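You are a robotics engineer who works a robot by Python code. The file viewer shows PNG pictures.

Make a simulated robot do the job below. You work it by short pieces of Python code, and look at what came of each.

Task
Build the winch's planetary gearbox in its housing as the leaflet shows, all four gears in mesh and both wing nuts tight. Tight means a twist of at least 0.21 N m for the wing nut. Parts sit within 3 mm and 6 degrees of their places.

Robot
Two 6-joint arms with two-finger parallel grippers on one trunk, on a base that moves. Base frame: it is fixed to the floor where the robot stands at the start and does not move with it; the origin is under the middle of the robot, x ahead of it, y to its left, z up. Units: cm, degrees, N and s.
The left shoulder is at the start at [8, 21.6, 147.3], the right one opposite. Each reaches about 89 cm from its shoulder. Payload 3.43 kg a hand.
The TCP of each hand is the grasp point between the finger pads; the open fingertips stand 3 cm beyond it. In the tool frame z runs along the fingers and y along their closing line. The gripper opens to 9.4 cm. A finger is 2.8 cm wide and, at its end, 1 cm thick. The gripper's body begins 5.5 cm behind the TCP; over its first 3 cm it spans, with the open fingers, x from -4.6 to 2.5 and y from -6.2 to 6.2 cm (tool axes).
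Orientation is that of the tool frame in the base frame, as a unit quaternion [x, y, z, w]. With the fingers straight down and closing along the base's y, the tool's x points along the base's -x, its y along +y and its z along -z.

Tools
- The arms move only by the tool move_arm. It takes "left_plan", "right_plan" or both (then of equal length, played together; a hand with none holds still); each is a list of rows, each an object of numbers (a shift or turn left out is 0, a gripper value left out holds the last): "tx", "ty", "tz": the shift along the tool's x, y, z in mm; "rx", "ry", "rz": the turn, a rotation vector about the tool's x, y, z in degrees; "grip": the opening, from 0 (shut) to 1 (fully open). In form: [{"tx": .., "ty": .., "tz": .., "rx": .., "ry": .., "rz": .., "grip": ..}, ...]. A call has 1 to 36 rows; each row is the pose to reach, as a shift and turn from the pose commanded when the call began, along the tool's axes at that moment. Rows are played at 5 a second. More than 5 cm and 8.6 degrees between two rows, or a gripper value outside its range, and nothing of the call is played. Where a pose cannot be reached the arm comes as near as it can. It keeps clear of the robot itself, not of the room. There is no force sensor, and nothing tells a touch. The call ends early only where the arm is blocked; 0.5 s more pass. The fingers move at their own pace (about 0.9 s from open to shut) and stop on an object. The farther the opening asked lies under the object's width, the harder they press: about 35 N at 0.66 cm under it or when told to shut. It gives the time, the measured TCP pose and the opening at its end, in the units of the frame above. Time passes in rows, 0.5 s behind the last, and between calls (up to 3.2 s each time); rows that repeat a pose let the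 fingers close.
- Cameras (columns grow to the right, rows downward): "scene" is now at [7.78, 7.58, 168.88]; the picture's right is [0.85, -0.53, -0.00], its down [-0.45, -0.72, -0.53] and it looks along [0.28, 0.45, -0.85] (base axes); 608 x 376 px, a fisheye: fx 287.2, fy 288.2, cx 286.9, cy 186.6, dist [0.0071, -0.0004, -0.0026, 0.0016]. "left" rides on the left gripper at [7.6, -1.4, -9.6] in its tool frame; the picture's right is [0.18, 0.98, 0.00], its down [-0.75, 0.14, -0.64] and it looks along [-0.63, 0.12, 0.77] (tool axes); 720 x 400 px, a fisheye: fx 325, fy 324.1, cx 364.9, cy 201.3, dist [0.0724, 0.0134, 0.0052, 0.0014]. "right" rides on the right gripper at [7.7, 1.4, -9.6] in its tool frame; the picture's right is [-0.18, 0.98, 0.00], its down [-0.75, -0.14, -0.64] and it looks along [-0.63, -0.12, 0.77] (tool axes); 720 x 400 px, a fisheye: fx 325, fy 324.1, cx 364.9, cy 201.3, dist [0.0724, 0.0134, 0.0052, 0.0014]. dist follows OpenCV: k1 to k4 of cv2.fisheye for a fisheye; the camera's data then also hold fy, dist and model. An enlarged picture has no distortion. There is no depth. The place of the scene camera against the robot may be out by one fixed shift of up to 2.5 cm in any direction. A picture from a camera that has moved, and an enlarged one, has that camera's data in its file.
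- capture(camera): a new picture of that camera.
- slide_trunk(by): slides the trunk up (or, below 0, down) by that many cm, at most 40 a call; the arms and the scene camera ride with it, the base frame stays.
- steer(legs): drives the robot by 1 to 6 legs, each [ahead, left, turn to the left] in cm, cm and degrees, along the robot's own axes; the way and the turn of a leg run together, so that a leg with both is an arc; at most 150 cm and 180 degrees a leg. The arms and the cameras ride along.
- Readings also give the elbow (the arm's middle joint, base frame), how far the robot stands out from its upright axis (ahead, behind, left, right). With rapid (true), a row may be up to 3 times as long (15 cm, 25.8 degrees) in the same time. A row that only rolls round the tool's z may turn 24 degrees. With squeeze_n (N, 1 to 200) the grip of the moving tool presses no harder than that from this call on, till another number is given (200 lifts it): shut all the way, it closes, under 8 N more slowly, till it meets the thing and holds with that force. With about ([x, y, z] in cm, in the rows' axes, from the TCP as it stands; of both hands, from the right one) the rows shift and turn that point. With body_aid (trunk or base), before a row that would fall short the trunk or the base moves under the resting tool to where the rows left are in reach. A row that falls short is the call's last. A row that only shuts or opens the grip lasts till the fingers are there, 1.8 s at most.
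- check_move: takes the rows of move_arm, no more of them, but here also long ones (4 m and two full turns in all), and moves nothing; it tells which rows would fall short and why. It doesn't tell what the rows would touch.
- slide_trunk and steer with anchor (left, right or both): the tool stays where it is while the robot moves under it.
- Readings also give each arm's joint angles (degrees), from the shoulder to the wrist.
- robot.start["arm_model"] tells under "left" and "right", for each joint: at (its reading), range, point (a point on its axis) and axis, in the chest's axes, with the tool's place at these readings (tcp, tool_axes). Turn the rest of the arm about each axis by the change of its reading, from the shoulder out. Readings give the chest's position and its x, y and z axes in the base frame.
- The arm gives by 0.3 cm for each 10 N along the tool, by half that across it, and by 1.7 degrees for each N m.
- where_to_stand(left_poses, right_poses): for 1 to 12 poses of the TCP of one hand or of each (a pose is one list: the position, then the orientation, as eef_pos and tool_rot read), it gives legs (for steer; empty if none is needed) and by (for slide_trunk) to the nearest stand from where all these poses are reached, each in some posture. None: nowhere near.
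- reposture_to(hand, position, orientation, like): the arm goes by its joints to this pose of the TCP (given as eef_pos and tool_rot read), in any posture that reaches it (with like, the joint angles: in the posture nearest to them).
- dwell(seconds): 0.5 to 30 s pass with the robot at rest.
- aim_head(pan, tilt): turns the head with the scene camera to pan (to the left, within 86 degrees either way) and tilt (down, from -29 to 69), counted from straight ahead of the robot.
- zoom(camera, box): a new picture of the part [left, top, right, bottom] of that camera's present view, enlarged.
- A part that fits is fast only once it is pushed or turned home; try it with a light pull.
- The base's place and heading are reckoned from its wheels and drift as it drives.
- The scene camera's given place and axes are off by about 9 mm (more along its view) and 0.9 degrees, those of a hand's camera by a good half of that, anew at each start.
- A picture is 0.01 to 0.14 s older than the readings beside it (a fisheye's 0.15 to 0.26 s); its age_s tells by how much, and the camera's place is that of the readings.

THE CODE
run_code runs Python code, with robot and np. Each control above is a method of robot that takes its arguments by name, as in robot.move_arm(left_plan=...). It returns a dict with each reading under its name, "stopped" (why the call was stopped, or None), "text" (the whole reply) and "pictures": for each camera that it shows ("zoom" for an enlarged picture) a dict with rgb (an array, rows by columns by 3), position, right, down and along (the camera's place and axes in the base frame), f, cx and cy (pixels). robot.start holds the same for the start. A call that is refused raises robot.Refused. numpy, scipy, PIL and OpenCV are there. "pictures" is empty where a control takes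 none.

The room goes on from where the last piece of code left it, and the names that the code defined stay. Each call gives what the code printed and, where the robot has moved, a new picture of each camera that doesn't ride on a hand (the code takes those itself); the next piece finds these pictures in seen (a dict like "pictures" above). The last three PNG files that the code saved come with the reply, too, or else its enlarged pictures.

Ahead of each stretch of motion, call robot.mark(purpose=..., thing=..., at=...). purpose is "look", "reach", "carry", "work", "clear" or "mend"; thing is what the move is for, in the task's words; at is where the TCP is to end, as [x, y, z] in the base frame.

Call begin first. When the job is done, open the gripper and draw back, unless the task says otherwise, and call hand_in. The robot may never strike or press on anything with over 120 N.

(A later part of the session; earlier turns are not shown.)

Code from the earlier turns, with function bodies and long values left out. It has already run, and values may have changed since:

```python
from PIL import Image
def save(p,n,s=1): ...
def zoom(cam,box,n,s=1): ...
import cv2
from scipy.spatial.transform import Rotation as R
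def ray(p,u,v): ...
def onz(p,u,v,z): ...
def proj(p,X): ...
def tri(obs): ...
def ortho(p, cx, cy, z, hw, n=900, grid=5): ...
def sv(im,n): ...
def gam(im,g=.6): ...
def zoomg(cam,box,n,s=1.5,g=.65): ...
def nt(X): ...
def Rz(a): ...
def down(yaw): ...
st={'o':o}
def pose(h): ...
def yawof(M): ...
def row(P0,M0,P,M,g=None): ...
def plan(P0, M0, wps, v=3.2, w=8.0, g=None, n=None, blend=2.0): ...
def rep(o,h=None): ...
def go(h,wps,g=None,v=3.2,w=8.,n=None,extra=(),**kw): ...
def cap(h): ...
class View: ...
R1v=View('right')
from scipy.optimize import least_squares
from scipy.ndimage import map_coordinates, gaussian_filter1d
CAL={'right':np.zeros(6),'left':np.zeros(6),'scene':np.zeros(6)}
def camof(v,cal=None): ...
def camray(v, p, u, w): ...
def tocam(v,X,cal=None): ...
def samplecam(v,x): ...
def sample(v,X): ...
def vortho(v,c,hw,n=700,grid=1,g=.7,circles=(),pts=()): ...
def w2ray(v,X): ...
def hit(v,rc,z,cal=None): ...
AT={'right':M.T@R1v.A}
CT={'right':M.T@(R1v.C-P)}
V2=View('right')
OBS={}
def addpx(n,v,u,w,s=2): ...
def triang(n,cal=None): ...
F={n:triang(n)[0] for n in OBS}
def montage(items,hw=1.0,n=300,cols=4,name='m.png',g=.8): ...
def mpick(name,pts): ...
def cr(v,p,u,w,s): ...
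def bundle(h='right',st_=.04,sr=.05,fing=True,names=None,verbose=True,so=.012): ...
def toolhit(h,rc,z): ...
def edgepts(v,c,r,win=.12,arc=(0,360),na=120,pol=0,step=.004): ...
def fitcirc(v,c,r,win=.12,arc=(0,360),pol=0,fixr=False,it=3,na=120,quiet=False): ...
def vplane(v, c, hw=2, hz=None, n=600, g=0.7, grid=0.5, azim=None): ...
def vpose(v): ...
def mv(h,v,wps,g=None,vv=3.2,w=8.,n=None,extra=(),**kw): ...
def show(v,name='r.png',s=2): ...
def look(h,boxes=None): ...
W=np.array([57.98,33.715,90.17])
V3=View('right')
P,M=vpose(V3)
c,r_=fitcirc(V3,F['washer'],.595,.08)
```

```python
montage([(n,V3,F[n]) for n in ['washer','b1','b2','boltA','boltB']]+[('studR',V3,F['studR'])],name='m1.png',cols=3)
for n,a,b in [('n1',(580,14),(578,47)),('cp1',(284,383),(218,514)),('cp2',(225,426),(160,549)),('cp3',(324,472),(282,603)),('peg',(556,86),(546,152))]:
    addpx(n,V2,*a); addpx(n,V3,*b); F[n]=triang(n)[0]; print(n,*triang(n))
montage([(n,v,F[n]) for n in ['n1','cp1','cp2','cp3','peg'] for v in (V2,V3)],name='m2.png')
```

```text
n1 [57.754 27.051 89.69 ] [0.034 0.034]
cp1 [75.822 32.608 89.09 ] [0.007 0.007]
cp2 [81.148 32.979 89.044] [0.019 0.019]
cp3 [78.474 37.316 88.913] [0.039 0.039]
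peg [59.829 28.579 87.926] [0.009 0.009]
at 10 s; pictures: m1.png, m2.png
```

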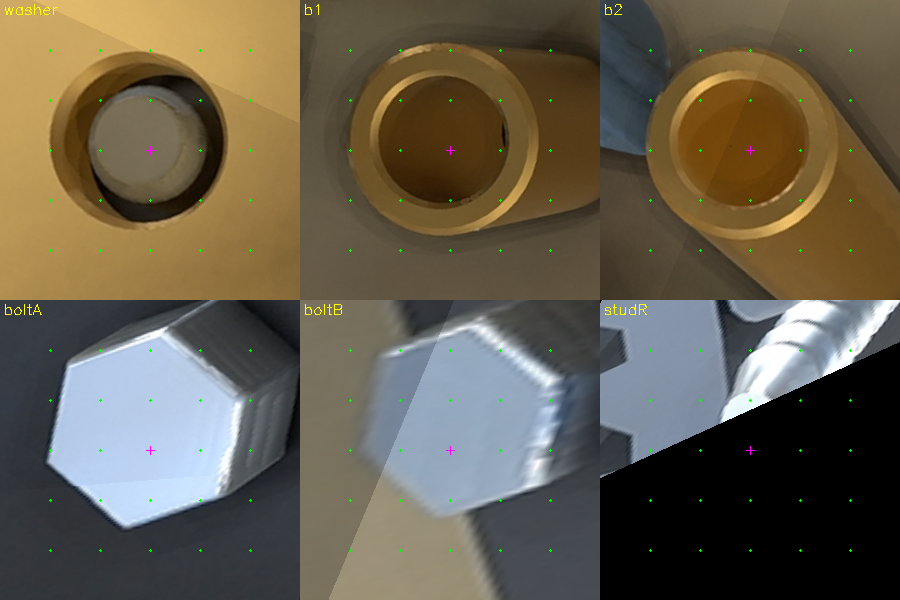

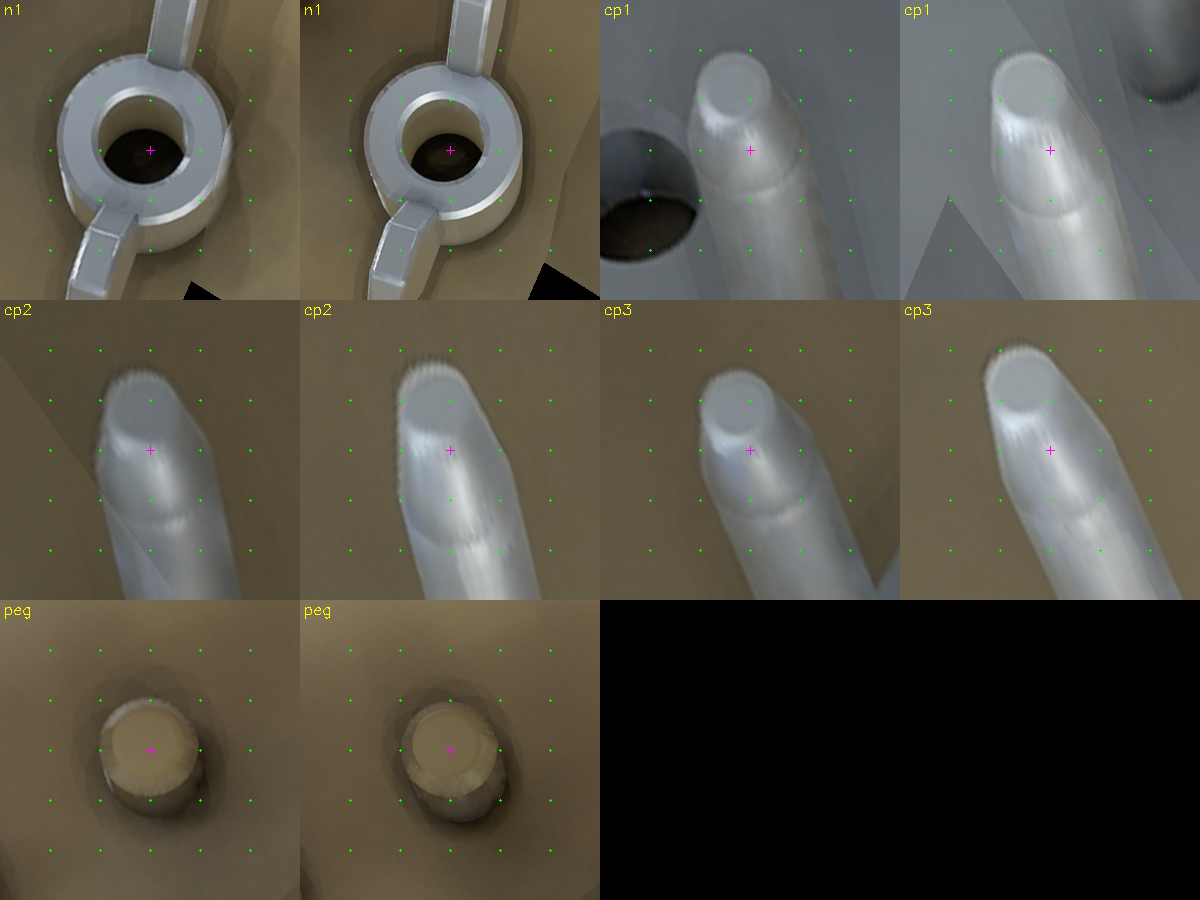

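```python
mpick('m1.png',[(139,140),(440,139),(740,140),(143,431),(455,421)])
mpick('m2.png',[(142,137),(443,136),(734,87),(1029,87),(141,405),(433,400),(737,404),(1021,381),(146,740),(447,741)])
bundle()
P,M=vpose(V3); print(P,M.T@(F['washer']-P))
```

```text
cost 13.4 cal [-0.153  0.218 -0.038 -0.002 -0.431 -0.207] sd [0.046 0.04  0.128 0.115 0.162 0.145] fp [1.375 0.022] tool shift [-0.112 -0.177 -0.169]
 view 6.5 [-0.022 -0.036  0.023 -0.002  0.006 -0.029]
 view 8.7 [ 0.051  0.079 -0.035  0.009 -0.033 -0.031]
 view 10.3 [-0.03  -0.044  0.012 -0.007  0.014  0.041]
  washer [58.016 33.73  87.779] sd [0.043 0.056 0.103] res [0.006 0.008 0.006]
  b1 [54.619 31.006 88.752] sd [0.044 0.054 0.099] res [0.01  0.006 0.006]
  b2 [59.172 30.505 88.789] sd [0.052 0.061 0.11 ] res [0.001 0.003 0.002]
  boltA [46.617 39.414 86.798] sd [0.053 0.046 0.091] res [0.002 0.003 0.002]
  boltB [41.183 55.539 86.767] sd [0.083 0.09  0.115] res [0.004 0.008 0.009]
  studR [40.817 37.812 91.164] sd [0.066 0.05  0.094] res [0. 0.]
  studL [35.566 53.391 91.138] sd [0.091 0.095 0.117] res [0. 0.]
  shaft [38.184 45.634 92.346] sd [0.074 0.064 0.103] res [0. 0.]
  n1 [58.438 27.137 87.494] sd [0.122 0.068 0.422] res [0.003 0.003]
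  cp1 [76.358 32.766 89.056] sd [0.164 0.103 0.149] res [0.002 0.002]
  cp2 [81.491 33.082 89.072] sd [0.212 0.118 0.161] res [0.004 0.004]
  cp3 [78.608 37.358 89.093] sd [0.181 0.122 0.153] res [0.003 0.003]
  peg [60.273 28.706 86.931] sd [0.089 0.07  0.218] res [0.002 0.002]
  finger 9.42 [ 1.36 -4.71  3.  ]
  finger 9.42 [-1.393 -4.749  3.   ]
  finger 9.42 [1.386 4.703 3.   ]
  finger 9.42 [-1.45   4.714  3.   ]
  finger 4.62 [ 1.37  -2.355  3.   ]
  finger 4.62 [-1.284 -2.329  3.   ]
  finger 4.62 [1.379 2.367 3.   ]
[57.829 33.581 90.268] [-0.196 -0.144  2.489]
at 10 s; pictures: none, as the robot has not moved
```

```python
W=np.array([58.016,33.73,90.17])
P0,M0=vpose(V3)
r1=row(P0,M0,W,M0)
o=robot.move_arm(right_plan=[r1,dict(r1,grip=0.)],squeeze_n=15); rep(o,'right')
if 2.8<o['right_grip_width']<3.4:
    SH=F['shaft'].copy()
    robot.mark(purpose='carry',thing='washer',at=[SH[0],SH[1],96.2])
    mv('right',(W,M0),[(W+[0,0,2.5],M0),(W+[-3,1.8,6.5],down(77)),([SH[0]+3,SH[1]-1.8,97.5],down(77)),([SH[0],SH[1],96.2],down(77))],vv=2.6)
```

```text
right [58.13 33.66 90.13] yaw 77.09 z-axis [-0.11 -0.23] grip 3.1 j [-6.4, 9.8, 0.0, 84.1, -0.3, -94.1, -52.5]
t 11.5 stopped None chest z 147.16
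right [38.1  45.53 96.09] yaw 76.93 z-axis [-0.05  0.25] grip 0.01 j [-40.0, -1.4, 0.0, 108.3, 0.2, -106.7, -18.7]
t 14.4 stopped None chest z 147.16
at 14 s; pictures: scene
```

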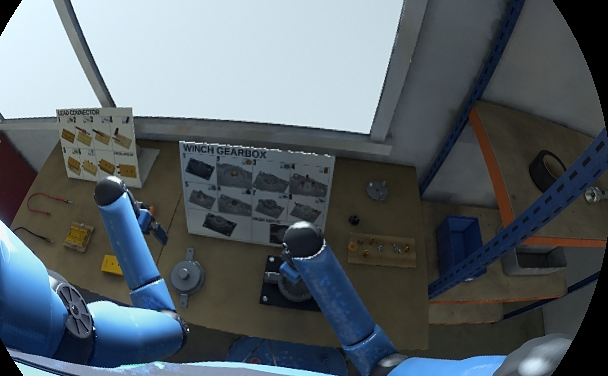

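```python
V4=View('right'); P,M=vpose(V4); print(P,yawof(M),np.degrees(M[:2,2]),V4.tcp[0]); show(V4)
for n,a in [('boltC',(1316,35))]: addpx(n,V2,*a)
sv(vortho(V4,[38.2,45.6,89.56],10,1100,1,circles=[([38.19,45.61,89.56],5.6)],pts=[F['studL'],F['shaft'],F['boltB'],F['boltA']]),'o1.png')
```

```text
[38.195 45.598 96.11 ] 76.92167155016223 [-0.002  0.319] [38.1  45.53 96.09]
at 14 s; pictures: r.png, o1.png
```

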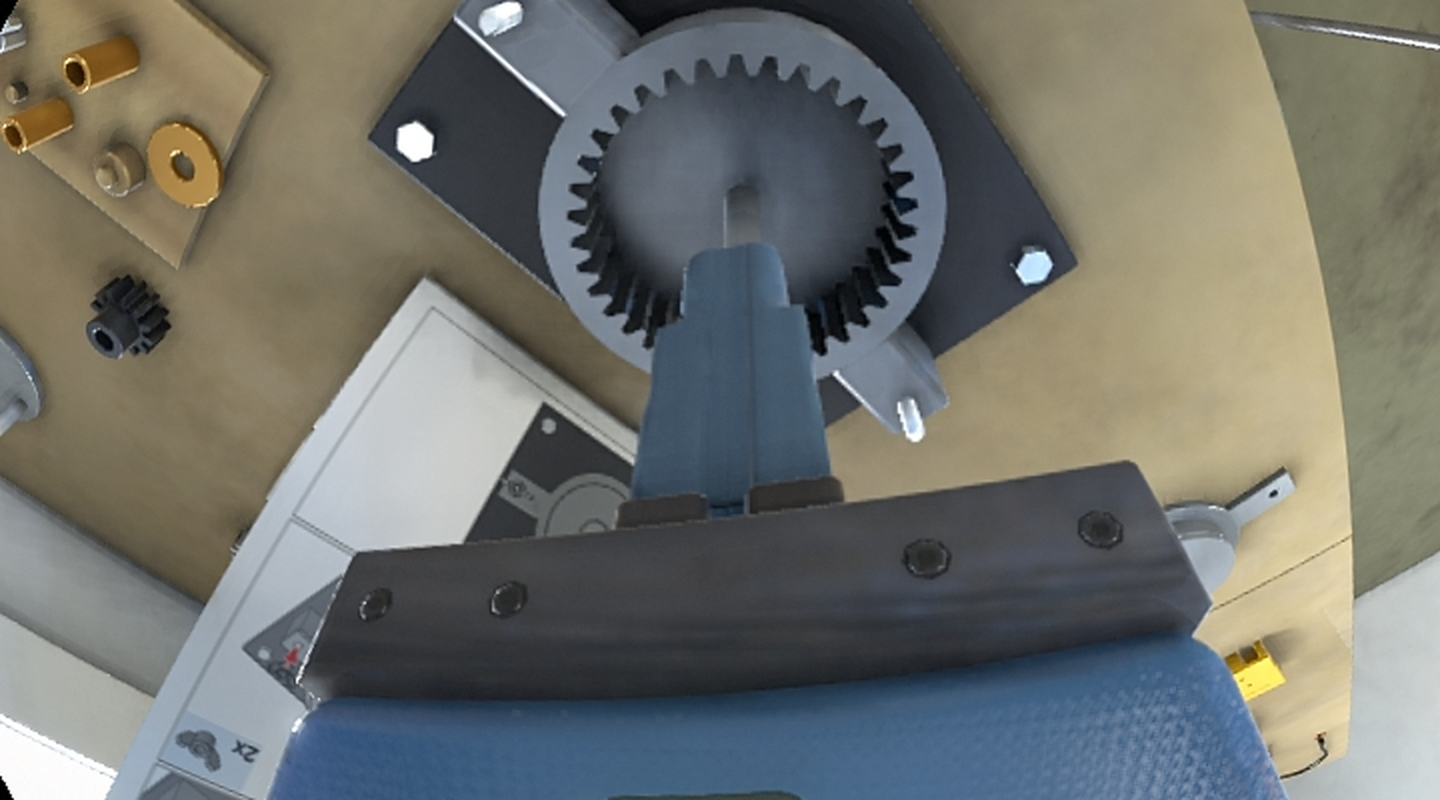

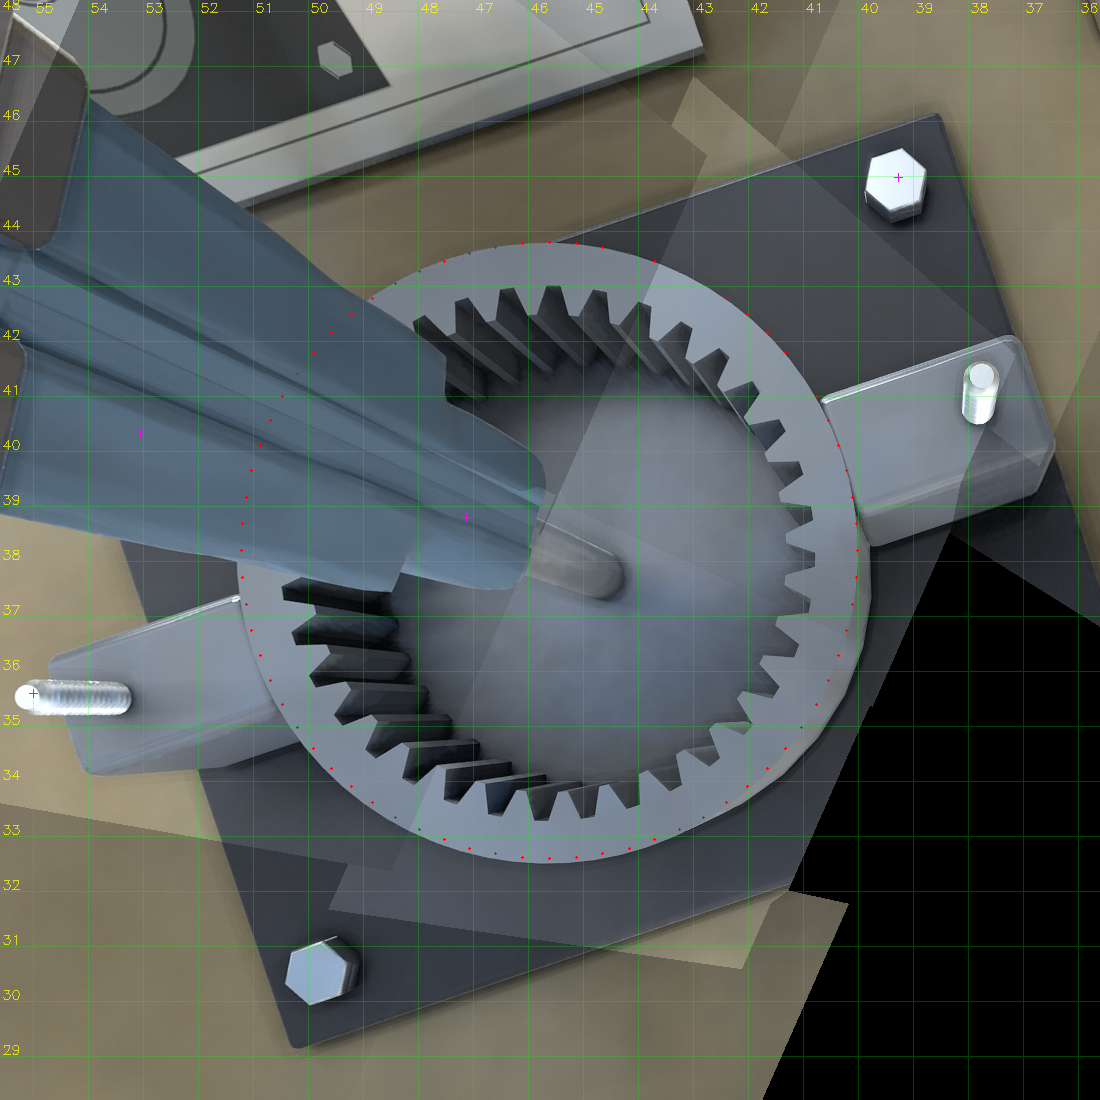

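```python
addpx('boltD',V4,1033,266); F['boltD']=hit(V4,OBS['boltD'][V4],86.78); F['boltC']=hit(V2,OBS['boltC'][V2],86.78)
montage([(n,V4,F[n]) for n in ['b1','b2','boltA','boltD','studR','studL','peg']]+[('boltC',V2,F['boltC'])],name='m1.png',cols=4)
sv(vortho(V4,[56,34.5,86.55],6,1000,1),'o1.png')
zz=zoomg('scene',[340,225,400,275],'z1.png',1.6,.7)
```

```text
at 14 s; pictures: m1.png, o1.png, z1.png
```

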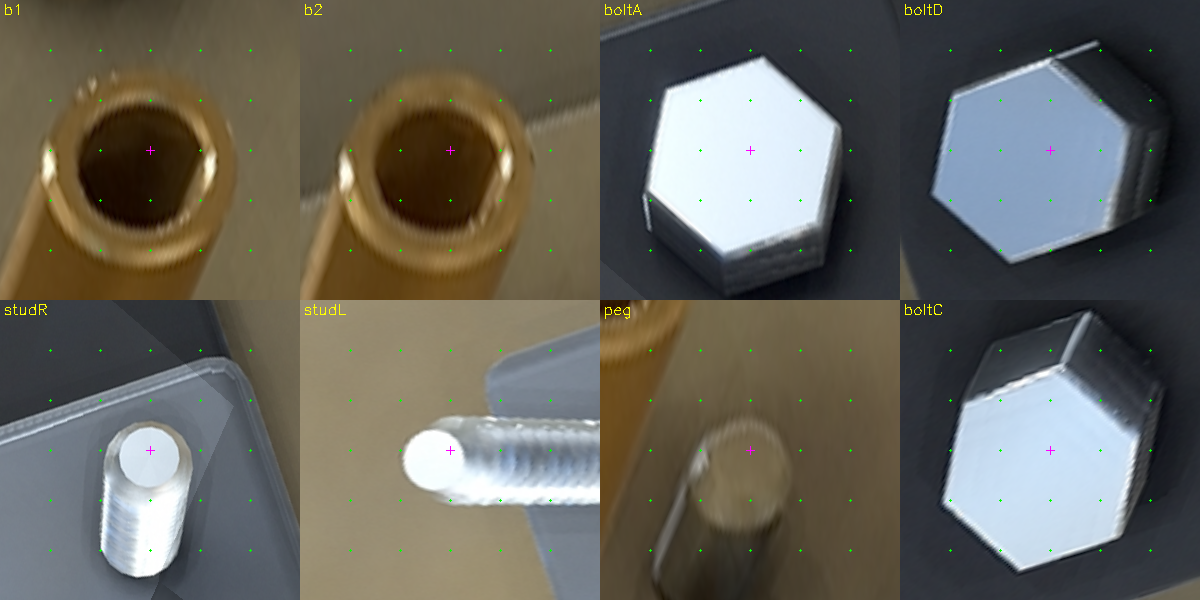

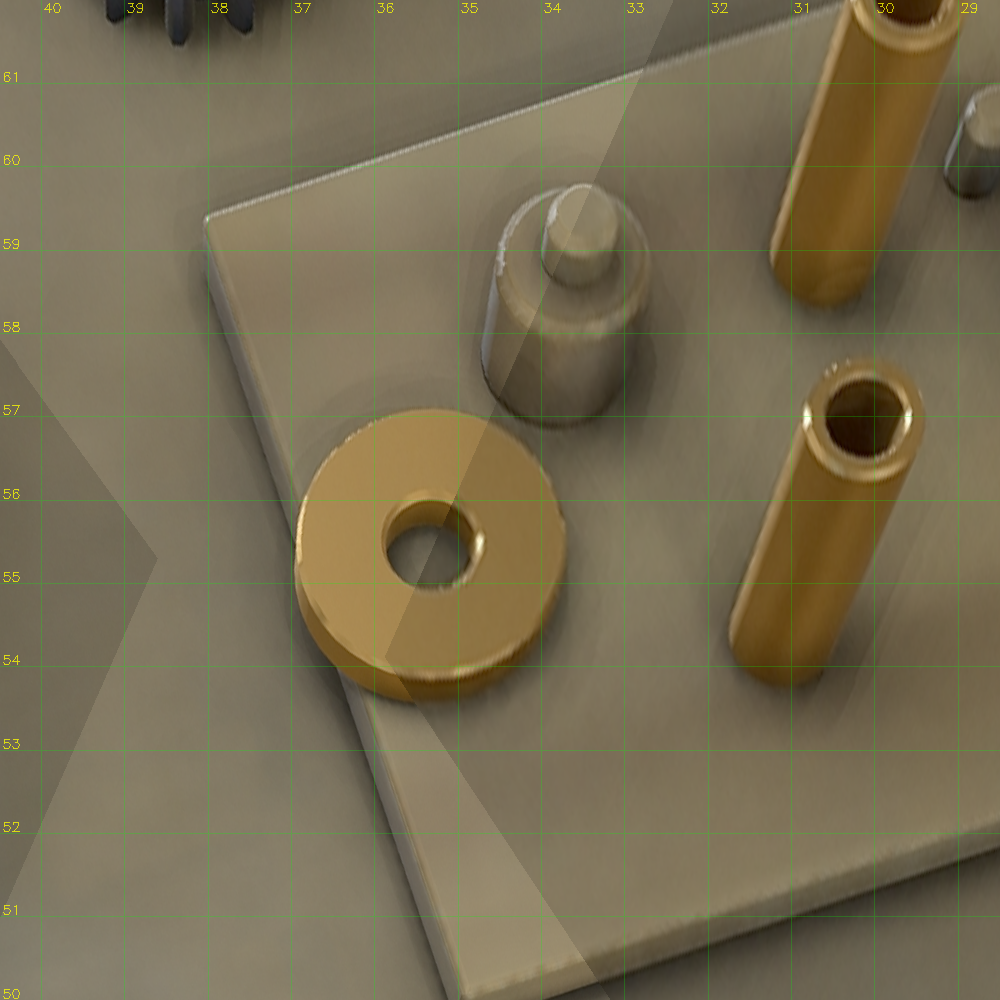

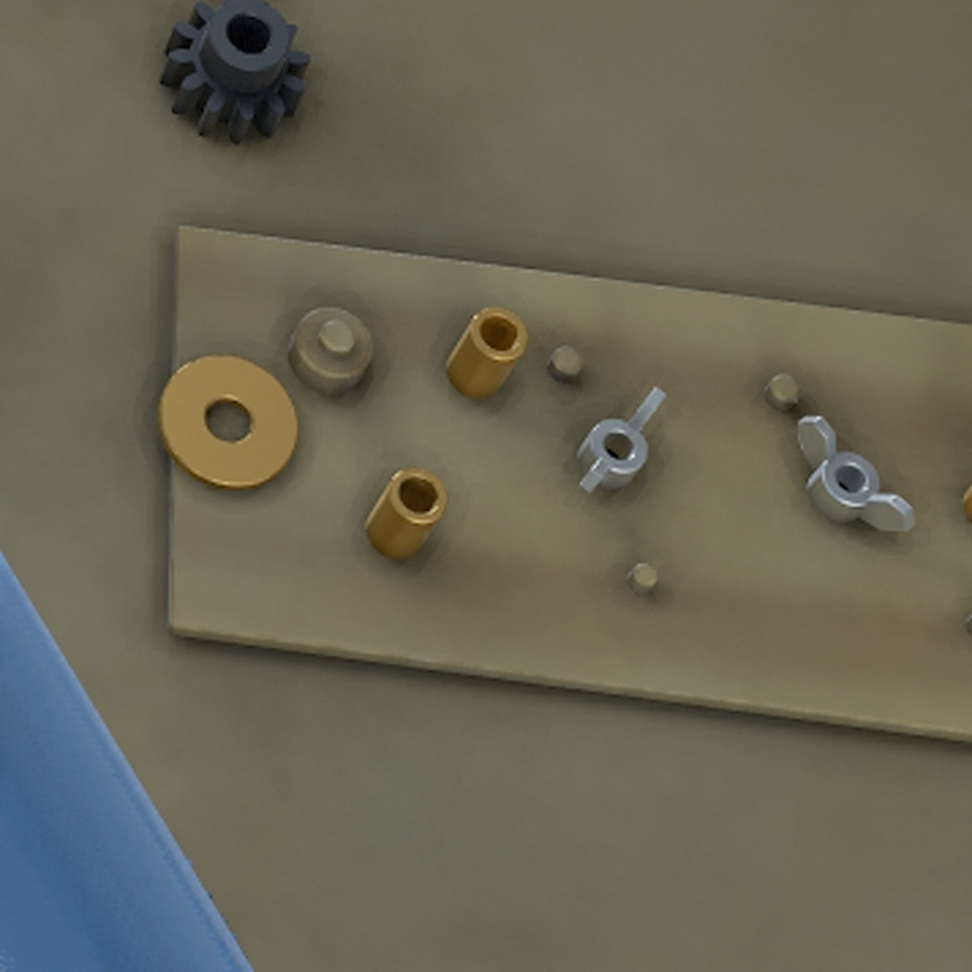

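```python
mpick('m1.png',[(141,165),(438,167),(743,156),(1030,162),(149,457),(433,459),(1041,469)])
bundle()
wc,_=fitcirc(V4,[55.5,35.3,86.58],1.58,.12,arc=(-100,100))
wc2,_=fitcirc(V4,[55.5,35.3,86.58],.595,.08)
W=np.array([wc[0],wc[1],86.2+3])
robot.mark(purpose='mend',thing='washer',at=list(W))
P0,M0=vpose(V4)
mv('right',V4,[(P0+[3,-2,1],down(85)),(W+[-1.5,1,6.5],down(122)),(W+[0,0,4],down(126)),(W+[0,0,1.0],down(126))],g=4.1/9.4,vv=2.6,w=7)
```

```text
cost 16.7 cal [-0.188  0.262 -0.051  0.155 -0.306 -0.21 ] sd [0.035 0.032 0.092 0.082 0.117 0.102] fp [1.375 0.026] tool shift [-0.131 -0.216 -0.208]
 view 6.5 [-0.024 -0.035  0.022 -0.001  0.016 -0.003]
 view 8.7 [ 0.051  0.086 -0.01   0.029 -0.043 -0.04 ]
 view 10.3 [-0.034 -0.051  0.004  0.014  0.039  0.031]
 view 14.4 [ 0.007 -0.    -0.015 -0.035 -0.019 -0.004]
  washer [58.028 33.766 87.696] sd [0.042 0.05  0.091] res [0.01  0.01  0.008]
  b1 [54.617 31.025 88.683] sd [0.039 0.047 0.088] res [0.015 0.009 0.007 0.004]
  b2 [59.213 30.532 88.681] sd [0.047 0.051 0.094] res [0.005 0.001 0.003 0.004]
  boltA [46.572 39.432 86.793] sd [0.037 0.043 0.084] res [0.004 0.006 0.003 0.006]
  boltB [41.104 55.592 86.758] sd [0.052 0.067 0.098] res [0.002 0.01  0.008]
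  studR [40.776 37.806 91.208] sd [0.039 0.042 0.085] res [0.006 0.004 0.01 ]
  studL [35.496 53.417 91.172] sd [0.052 0.07  0.097] res [0.003 0.002 0.006]
  shaft [38.138 45.635 92.392] sd [0.044 0.051 0.089] res [0.004 0.004]
  n1 [58.47  27.13  87.393] sd [0.119 0.054 0.422] res [0.004 0.004]
  cp1 [76.494 32.819 88.939] sd [0.15  0.082 0.134] res [0.003 0.003]
  cp2 [81.671 33.147 88.934] sd [0.194 0.093 0.145] res [0.003 0.003]
  cp3 [78.757 37.446 88.96 ] sd [0.165 0.102 0.137] res [0.002 0.002]
  peg [60.305 28.71  86.85 ] sd [0.086 0.059 0.214] res [0.003 0.003]
  finger 9.42 [ 1.359 -4.718  3.   ]
  finger 9.42 [-1.393 -4.75   3.   ]
  finger 9.42 [1.388 4.708 3.   ]
  finger 9.42 [-1.45   4.721  3.   ]
  finger 4.62 [ 1.37  -2.362  3.   ]
  finger 4.62 [-1.283 -2.331  3.   ]
  finger 4.62 [1.38  2.367 3.   ]
circle [55.436 35.324 86.58 ] r 1.608 inl 0.80 mad 0.0050
circle [55.478 35.349 86.58 ] r 0.574 inl 0.58 mad 0.0120
right [55.38 35.5  90.22] yaw 126.00 z-axis [-0.21 -0.15] grip 4.08 j [-10.1, 7.2, 0.0, 87.6, -0.2, -95.1, -97.7]
t 17.1 stopped None chest z 147.16
at 17 s; pictures: scene
```

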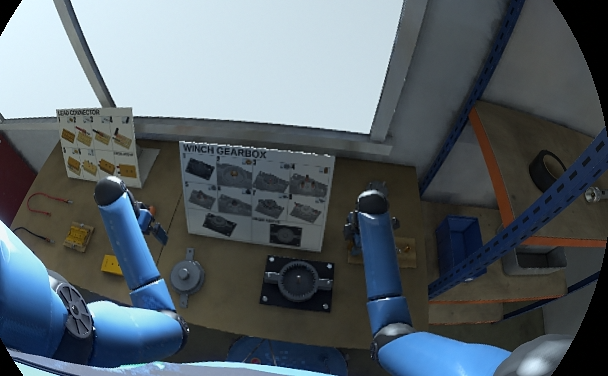

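```python
V5=View('right'); P,M=vpose(V5); print(P,yawof(M),np.degrees(M[:2,2]),V5.tcp[0]); show(V5)
F['w2']=wc.copy()
montage([(n,V5,F[n]) for n in ['b1','b2','boltA','boltC','studR','studL','shaft','boltD']]+[('w2',V5,F['w2']),('w2',V4,F['w2'])],name='m1.png',cols=4)
sv(vortho(V5,wc,4,900,1,circles=[(wc,1.6)]),'o1.png')
```

```text
[55.519 35.56  90.178] 126.10872181581263 [-0.158 -0.171] [55.38 35.5  90.22]
at 17 s; pictures: r.png, m1.png, o1.png
```

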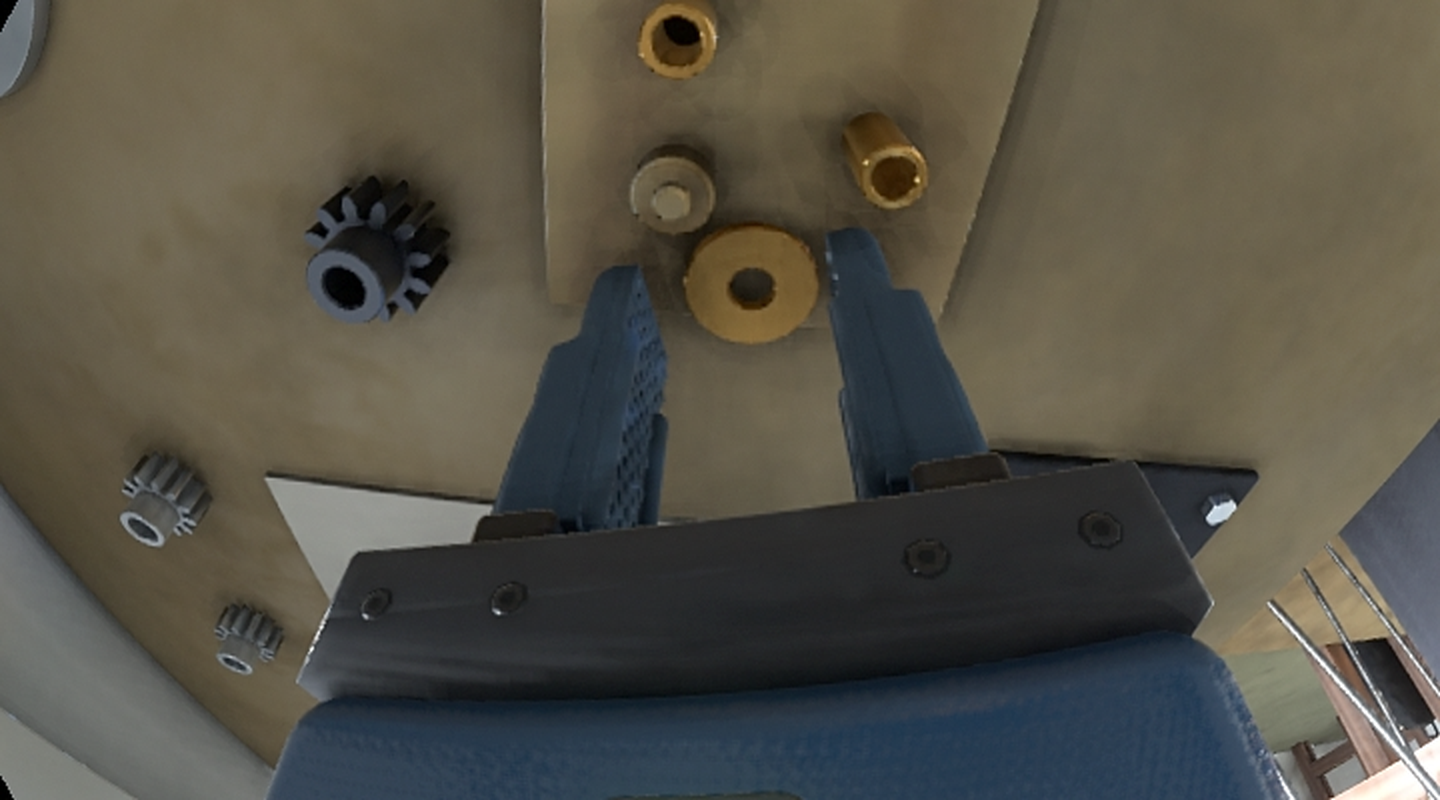

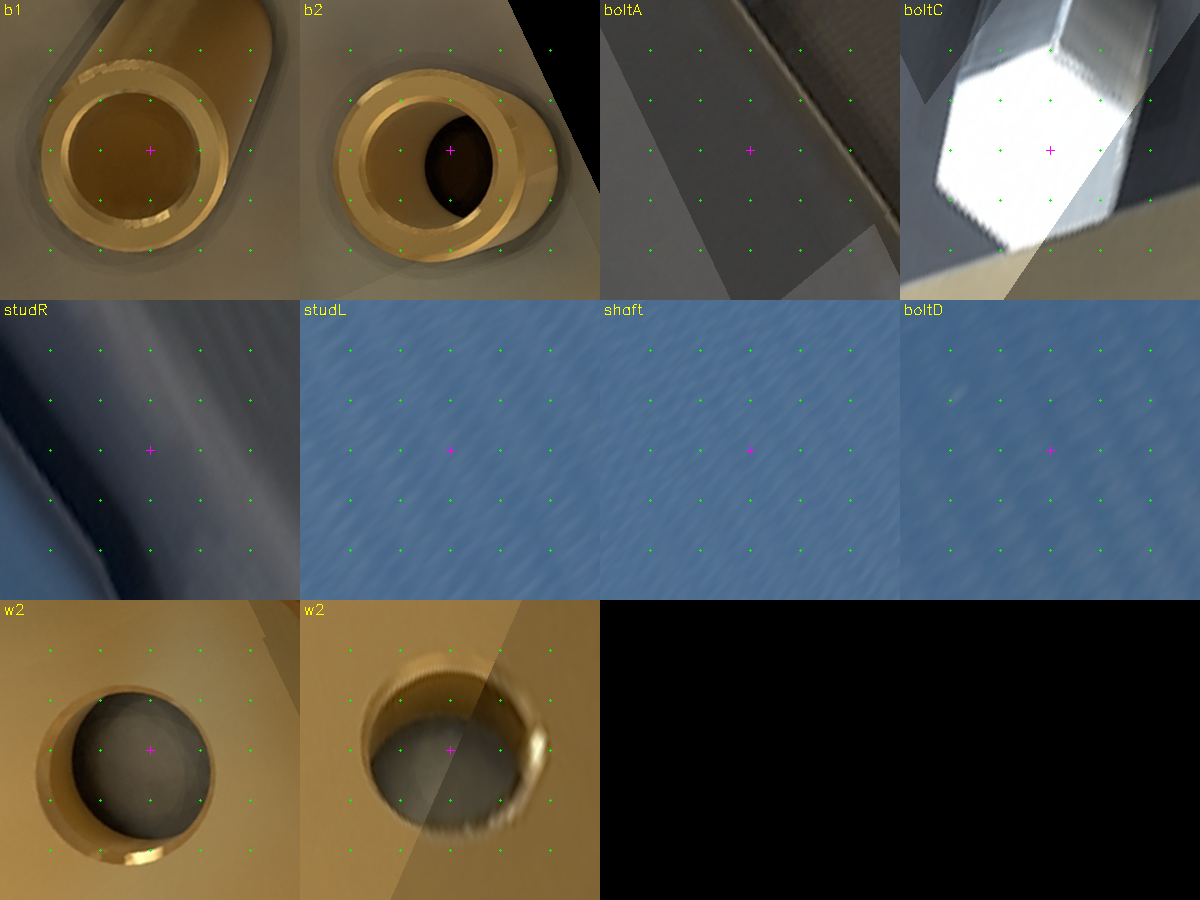

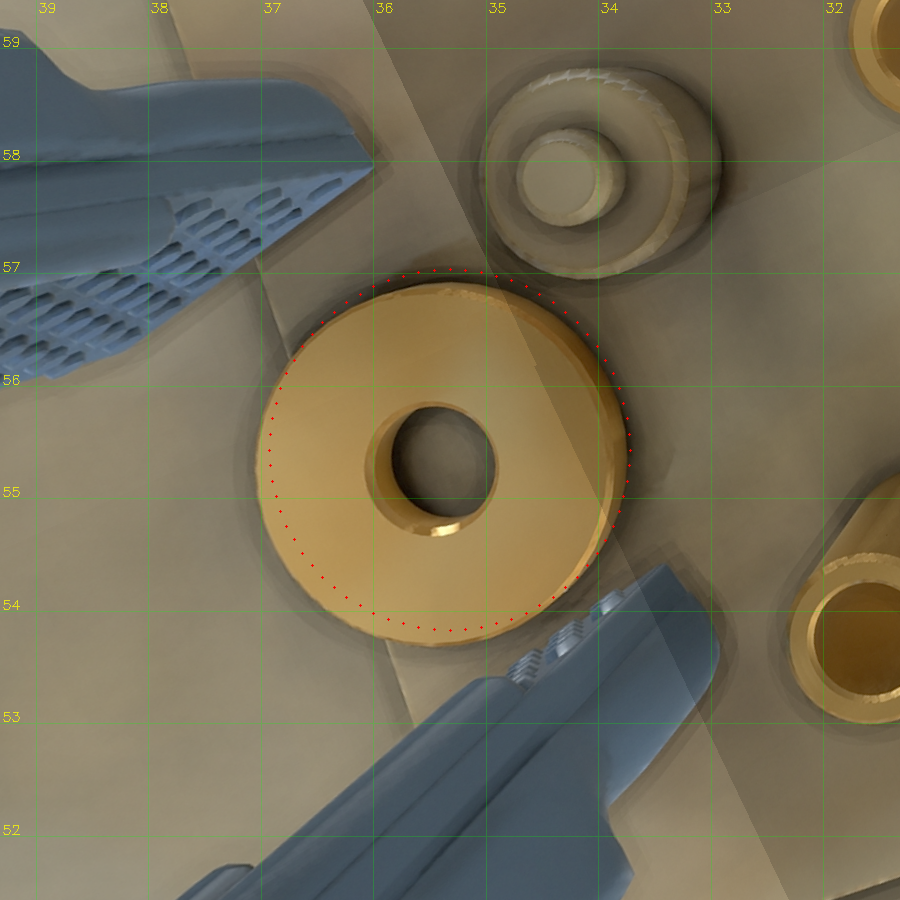

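```python
mpick('m1.png',[(131,157),(426,166),(1034,150),(125,775),(455,746)])
bundle()
P,M=vpose(V5); print(P,M.T@(F['w2']-P))
for n,a in [('p1',(142,529)),('p2',(234,664)),('sun',(344,288))]:
    addpx(n,V5,*a); F[n]=hit(V5,OBS[n][V5],88.6); print(n,F[n],nt(F[n]))
addpx('sun',V4,104,340); print(triang('sun'))
zz=zoomg('right',[20,200,200,400],'z1.png',1.4,.7)
```

```text
cost 26.1 cal [-0.184  0.253 -0.119  0.085 -0.286 -0.209] sd [0.035 0.03  0.078 0.078 0.114 0.1  ] fp [1.381 0.04 ] tool shift [-0.082 -0.203 -0.254]
 view 6.5 [-0.02  -0.045  0.014  0.01   0.03  -0.003]
 view 8.7 [ 0.039  0.119 -0.026  0.039 -0.038 -0.013]
 view 10.3 [-0.047 -0.005 -0.003  0.024  0.04   0.055]
 view 14.4 [-0.001  0.018 -0.014 -0.038 -0.04   0.008]
 view 17.1 [ 0.029 -0.087  0.029 -0.022  0.013 -0.048]
  washer [57.983 33.772 87.773] sd [0.031 0.04  0.072] res [0.009 0.009 0.007]
  b1 [54.585 31.033 88.741] sd [0.029 0.039 0.068] res [0.015 0.008 0.013 0.002 0.011]
  b2 [59.154 30.547 88.768] sd [0.035 0.042 0.074] res [0.007 0.009 0.011 0.009 0.019]
  boltA [46.54  39.431 86.864] sd [0.032 0.035 0.066] res [0.006 0.007 0.003 0.008]
  boltB [41.07  55.561 86.854] sd [0.05  0.06  0.083] res [0.002 0.011 0.01 ]
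  studR [40.746 37.801 91.266] sd [0.035 0.037 0.07 ] res [0.009 0.003 0.011]
  studL [35.467 53.384 91.257] sd [0.05  0.065 0.085] res [0.005 0.003 0.008]
  shaft [38.104 45.62  92.458] sd [0.041 0.047 0.077] res [0.003 0.003]
  n1 [58.424 27.149 87.475] sd [0.115 0.047 0.417] res [0.003 0.003]
  cp1 [76.421 32.84  89.009] sd [0.143 0.073 0.121] res [0.003 0.003]
  cp2 [81.589 33.17  89.006] sd [0.186 0.083 0.132] res [0.003 0.003]
  cp3 [78.677 37.46  89.038] sd [0.158 0.093 0.124] res [0.002 0.002]
  peg [60.258 28.729 86.922] sd [0.08  0.052 0.206] res [0.002 0.002]
  boltC [34.908 35.667 86.606] sd [0.107 0.06  0.112] res [0.007 0.007]
  w2 [55.326 35.315 86.749] sd [0.029 0.038 0.07 ] res [0.006 0.006]
  finger 9.42 [ 1.365 -4.728  3.   ]
  finger 9.42 [-1.401 -4.761  3.   ]
  finger 9.42 [1.396 4.738 3.   ]
  finger 9.42 [-1.457  4.753  3.   ]
  finger 4.62 [ 1.376 -2.362  3.   ]
  finger 4.62 [-1.29  -2.331  3.   ]
  finger 4.62 [1.388 2.386 3.   ]
[55.552 35.473 90.206] [-0.009  0.26   3.458]
p1 [72.166 52.274 88.6  ] [85.253 25.931 88.6  ]
p2 [69.699 62.678 88.6  ] [86.308 36.571 88.6  ]
sun [64.088 37.97  88.6  ] [72.959 15.036 88.6  ]
(array([64.211, 38.2  , 88.33 ]), array([0.009, 0.009]))
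at 17 s; pictures: z1.png
```

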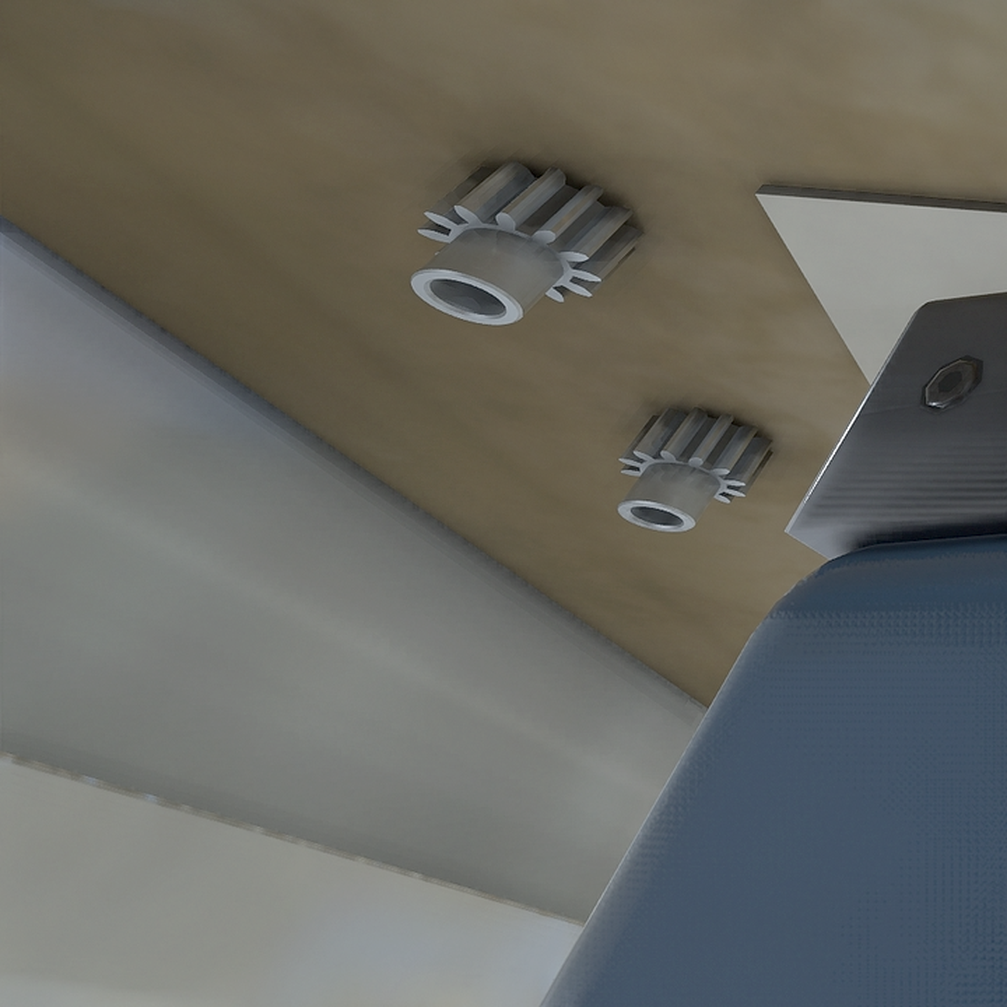

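```python
P0,M0=vpose(V5); W=np.array([55.326,35.315,89.36])
mv('right',V5,[(W+[0,0,.5],M0),(W,M0)],n=2)
```

```text
right [55.11 35.25 89.55] yaw 126.00 z-axis [-0.1 -0.2] grip 4.03 j [-10.1, 6.7, 0.0, 87.0, -0.2, -94.0, -97.8]
t 17.6 stopped None chest z 147.17
at 18 s; pictures: scene
```

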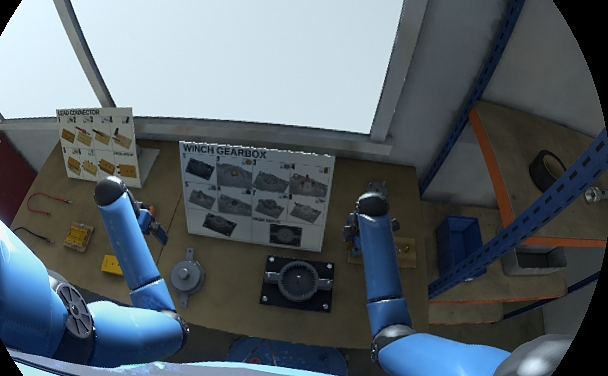

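```python
V6=View('right',False,[[290,80,430,220],[300,0,440,120],[400,30,520,150]]); P,M=vpose(V6); print(P,yawof(M),np.degrees(M[:2,2]),V6.tcp[0])
montage([(n,V6,F[n]) for n in ['b1','b2','w2']],name='m1.png',cols=3)
zz=zoomg('right',[290,80,450,200],'z1.png',1.4,.7)
```

```text
[55.135 35.217 89.725] 126.01158483079534 [-0.137 -0.109] [55.11 35.25 89.55]
at 18 s; pictures: m1.png, z1.png
```

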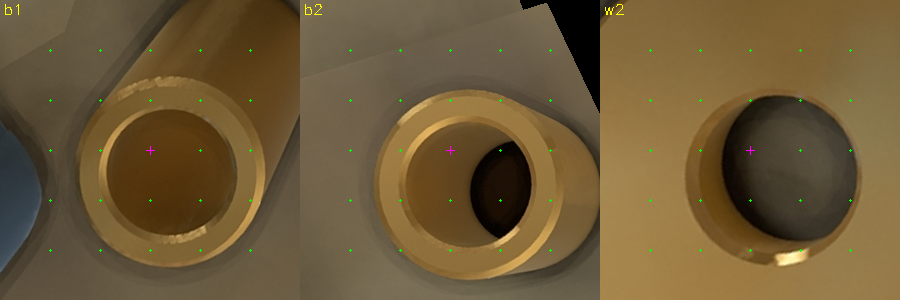

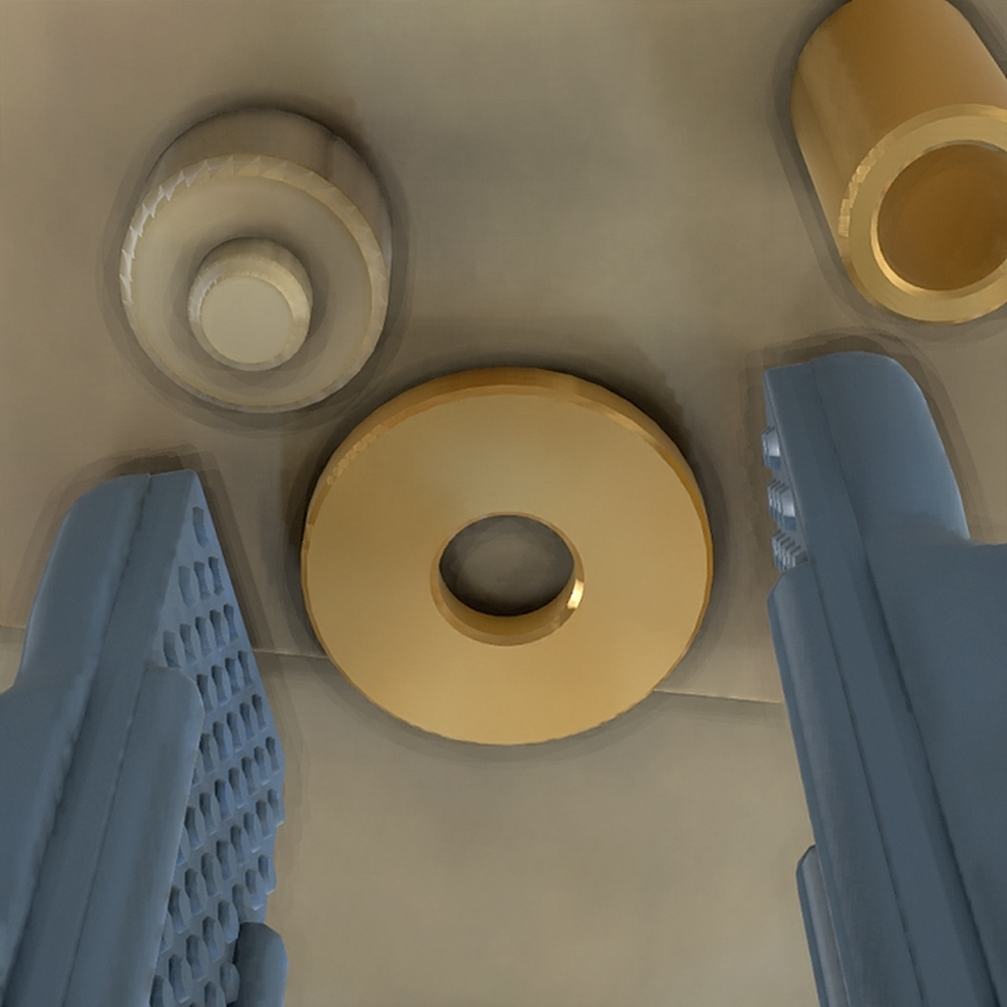

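```python
mpick('m1.png',[(170,175),(465,184),(772,177)])
def localize(v,names=None,so=.01,stp=.12,sr=.05,extra=None):
    names=names or [n for n in OBS if v in OBS[n]]
    if not hasattr(v,'A0'): v.A0=v.A.copy(); v.C0=v.C.copy()
    c=CAL[v.h]; Rc=R.from_rotvec(c[3:],degrees=True).as_matrix()
    def res(d):
        A=R.from_rotvec(d[3:],degrees=True).as_matrix()@v.A0; C=v.C0+d[:3]+A@c[:3]; A=A@Rc
        r=[d[:3]/stp,d[3:]/sr]+[np.cross((F[n]-C)@A,OBS[n][v])/so for n in names]
        if extra: r.append(extra(C,A))
        return np.concatenate(r)
    s=least_squares(res,np.zeros(6)); d=s.x; sd=np.sqrt(np.diag(np.linalg.inv(s.jac.T@s.jac)))
    v.A=R.from_rotvec(d[3:],degrees=True).as_matrix()@v.A0; v.C=v.C0+d[:3]
    P,M=vpose(v); print('loc d',d,'sd',sd[:3],'cost %.1f'%s.cost,'TCP',P,'yaw %.2f'%yawof(M),'tilt',np.degrees(M[:2,2]),'reading',v.tcp[0])
localize(V6); P,M=vpose(V6); print(M.T@(F['w2']-P))
for v in (R1v,V2,V3,V4,V5,V6):
    P,M=vpose(v); print(P-v.tcp[0], M.T@(P-v.tcp[0]))
```

```text
loc d [ 0.22   0.091  0.123 -0.002  0.002 -0.014] sd [0.013 0.013 0.027] cost 4.9 TCP [55.356 35.308 89.847] yaw 126.00 tilt [-0.139 -0.111] reading [55.11 35.25 89.55]
[-0.024  0.01   3.099]
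[-0.042 -0.098  0.09 ] [ 0.07 -0.08 -0.09]
[-0.018  0.141 -0.037] [-0.133  0.049  0.038]
[-0.015  0.125 -0.055] [-0.119  0.043  0.055]
[0.1   0.08  0.003] [-0.101 -0.079 -0.003]
[ 0.172 -0.027 -0.014] [ 0.123 -0.123  0.014]
[0.246 0.058 0.297] [ 0.098 -0.232 -0.298]
at 18 s; pictures: none, as the robot has not moved
```

```python
print(V6.t,V6.p['age_s'],[z['age_s'] for z in V6.tiles])
o=robot.dwell(seconds=.5); rep(o,'right')
V6=View('right',False,[[290,80,430,220],[300,0,440,120],[400,30,520,150]]); P,M=vpose(V6); print(V6.t,P,yawof(M),np.degrees(M[:2,2]),V6.tcp[0])
montage([(n,V6,F[n]) for n in ['b1','b2','w2']],name='m1.png',cols=3)
zz=zoomg('right',[290,80,450,200],'z1.png',1.4,.7)
```

```text
17.6 0.202 [0.202, 0.202, 0.202]
right [55.1  35.24 89.54] yaw 125.90 z-axis [-0.05 -0.1 ] grip 4.03 j [-10.0, 6.6, 0.0, 87.2, -0.1, -93.8, -97.8]
t 18.1 stopped None chest z 147.16
18.1 [55.124 35.214 89.72 ] 126.01264903970952 [-0.022 -0.008] [55.1  35.24 89.54]
at 18 s; pictures: scene, m1.png, z1.png
```

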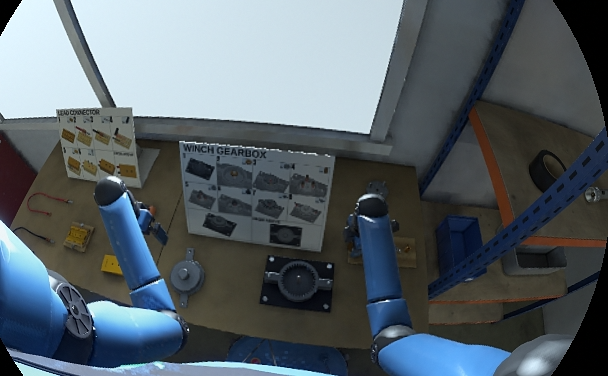

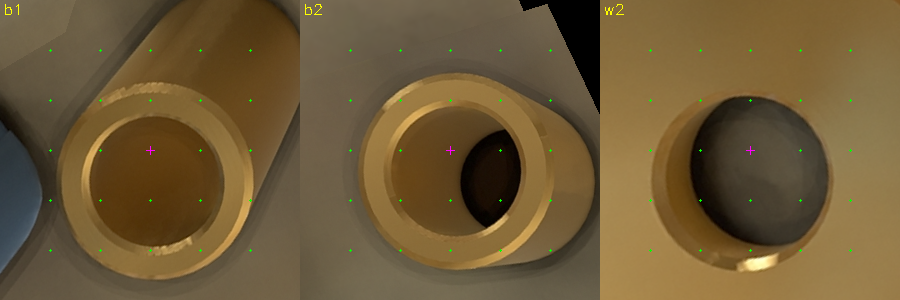

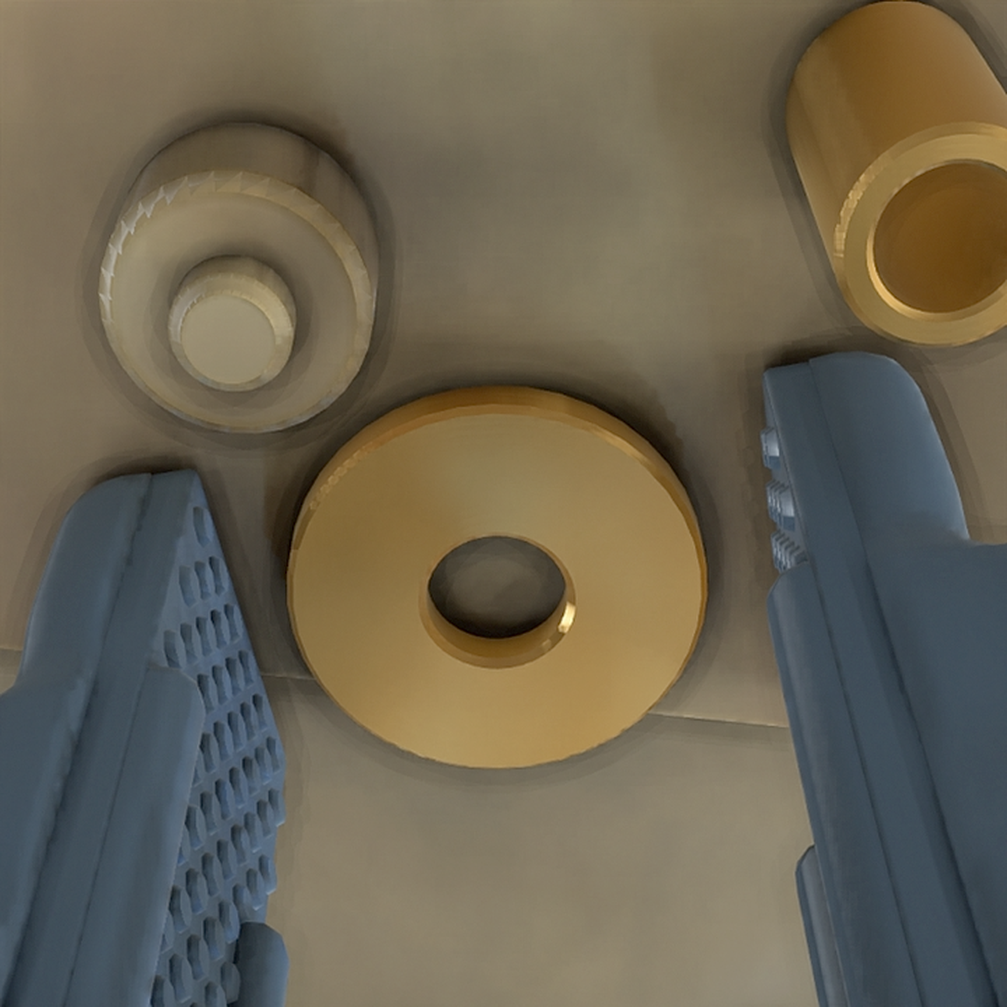

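```python
for n in OBS:
    for v in list(OBS[n]):
        if abs(v.t-17.6)<.01: OBS[n].pop(v)
mpick('m1.png',[(153,184),(453,170),(742,181)])
localize(V6); P,M=vpose(V6); print(M.T@(F['w2']-P))
fitcirc(V6,F['w2']-[0,0,.05],1.6,.1,arc=(20,230))
```

```text
loc d [ 0.145  0.07  -0.212 -0.005 -0.008 -0.014] sd [0.013 0.013 0.026] cost 2.8 TCP [55.272 35.284 89.507] yaw 126.00 tilt [-0.014 -0.013] reading [55.1  35.24 89.54]
[ 0.006 -0.063  2.758]
circle [55.335 35.312 86.699] r 1.592 inl 0.78 mad 0.0039
at 18 s; pictures: none, as the robot has not moved
```

```python
def settle(): 
    o=robot.dwell(seconds=.5); st['o']=o; return o
o=robot.move_arm(right_plan=[dict(tz=1.1,ty=-.5)]); rep(o,'right'); settle()
V7=View('right',False,[[290,80,430,220],[300,0,440,120],[400,30,520,150]])
def autoc(v,n,r,win=.06,arc=(0,360),c=None,dz=0):
    c0=np.array(F[n] if c is None else c,float)+[0,0,dz]
    c,rr=fitcirc(v,c0,r,win,arc,quiet=True); OBS.setdefault(n,{})[v]=w2ray(v,c-[0,0,dz]); return c,rr
montage([(n,V7,F[n]) for n in ['b1','b2','w2']],name='m1.png',cols=3)
print(vpose(V7)[0])
```

```text
right [55.12 35.26 89.54] yaw 125.90 z-axis [-0.1 -0.2] grip 4.03 j [-10.0, 6.8, 0.0, 87.0, -0.1, -93.8, -97.8]
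t 18.4 stopped None chest z 147.22
[55.14  35.221 89.719]
at 19 s; pictures: scene, m1.png
```

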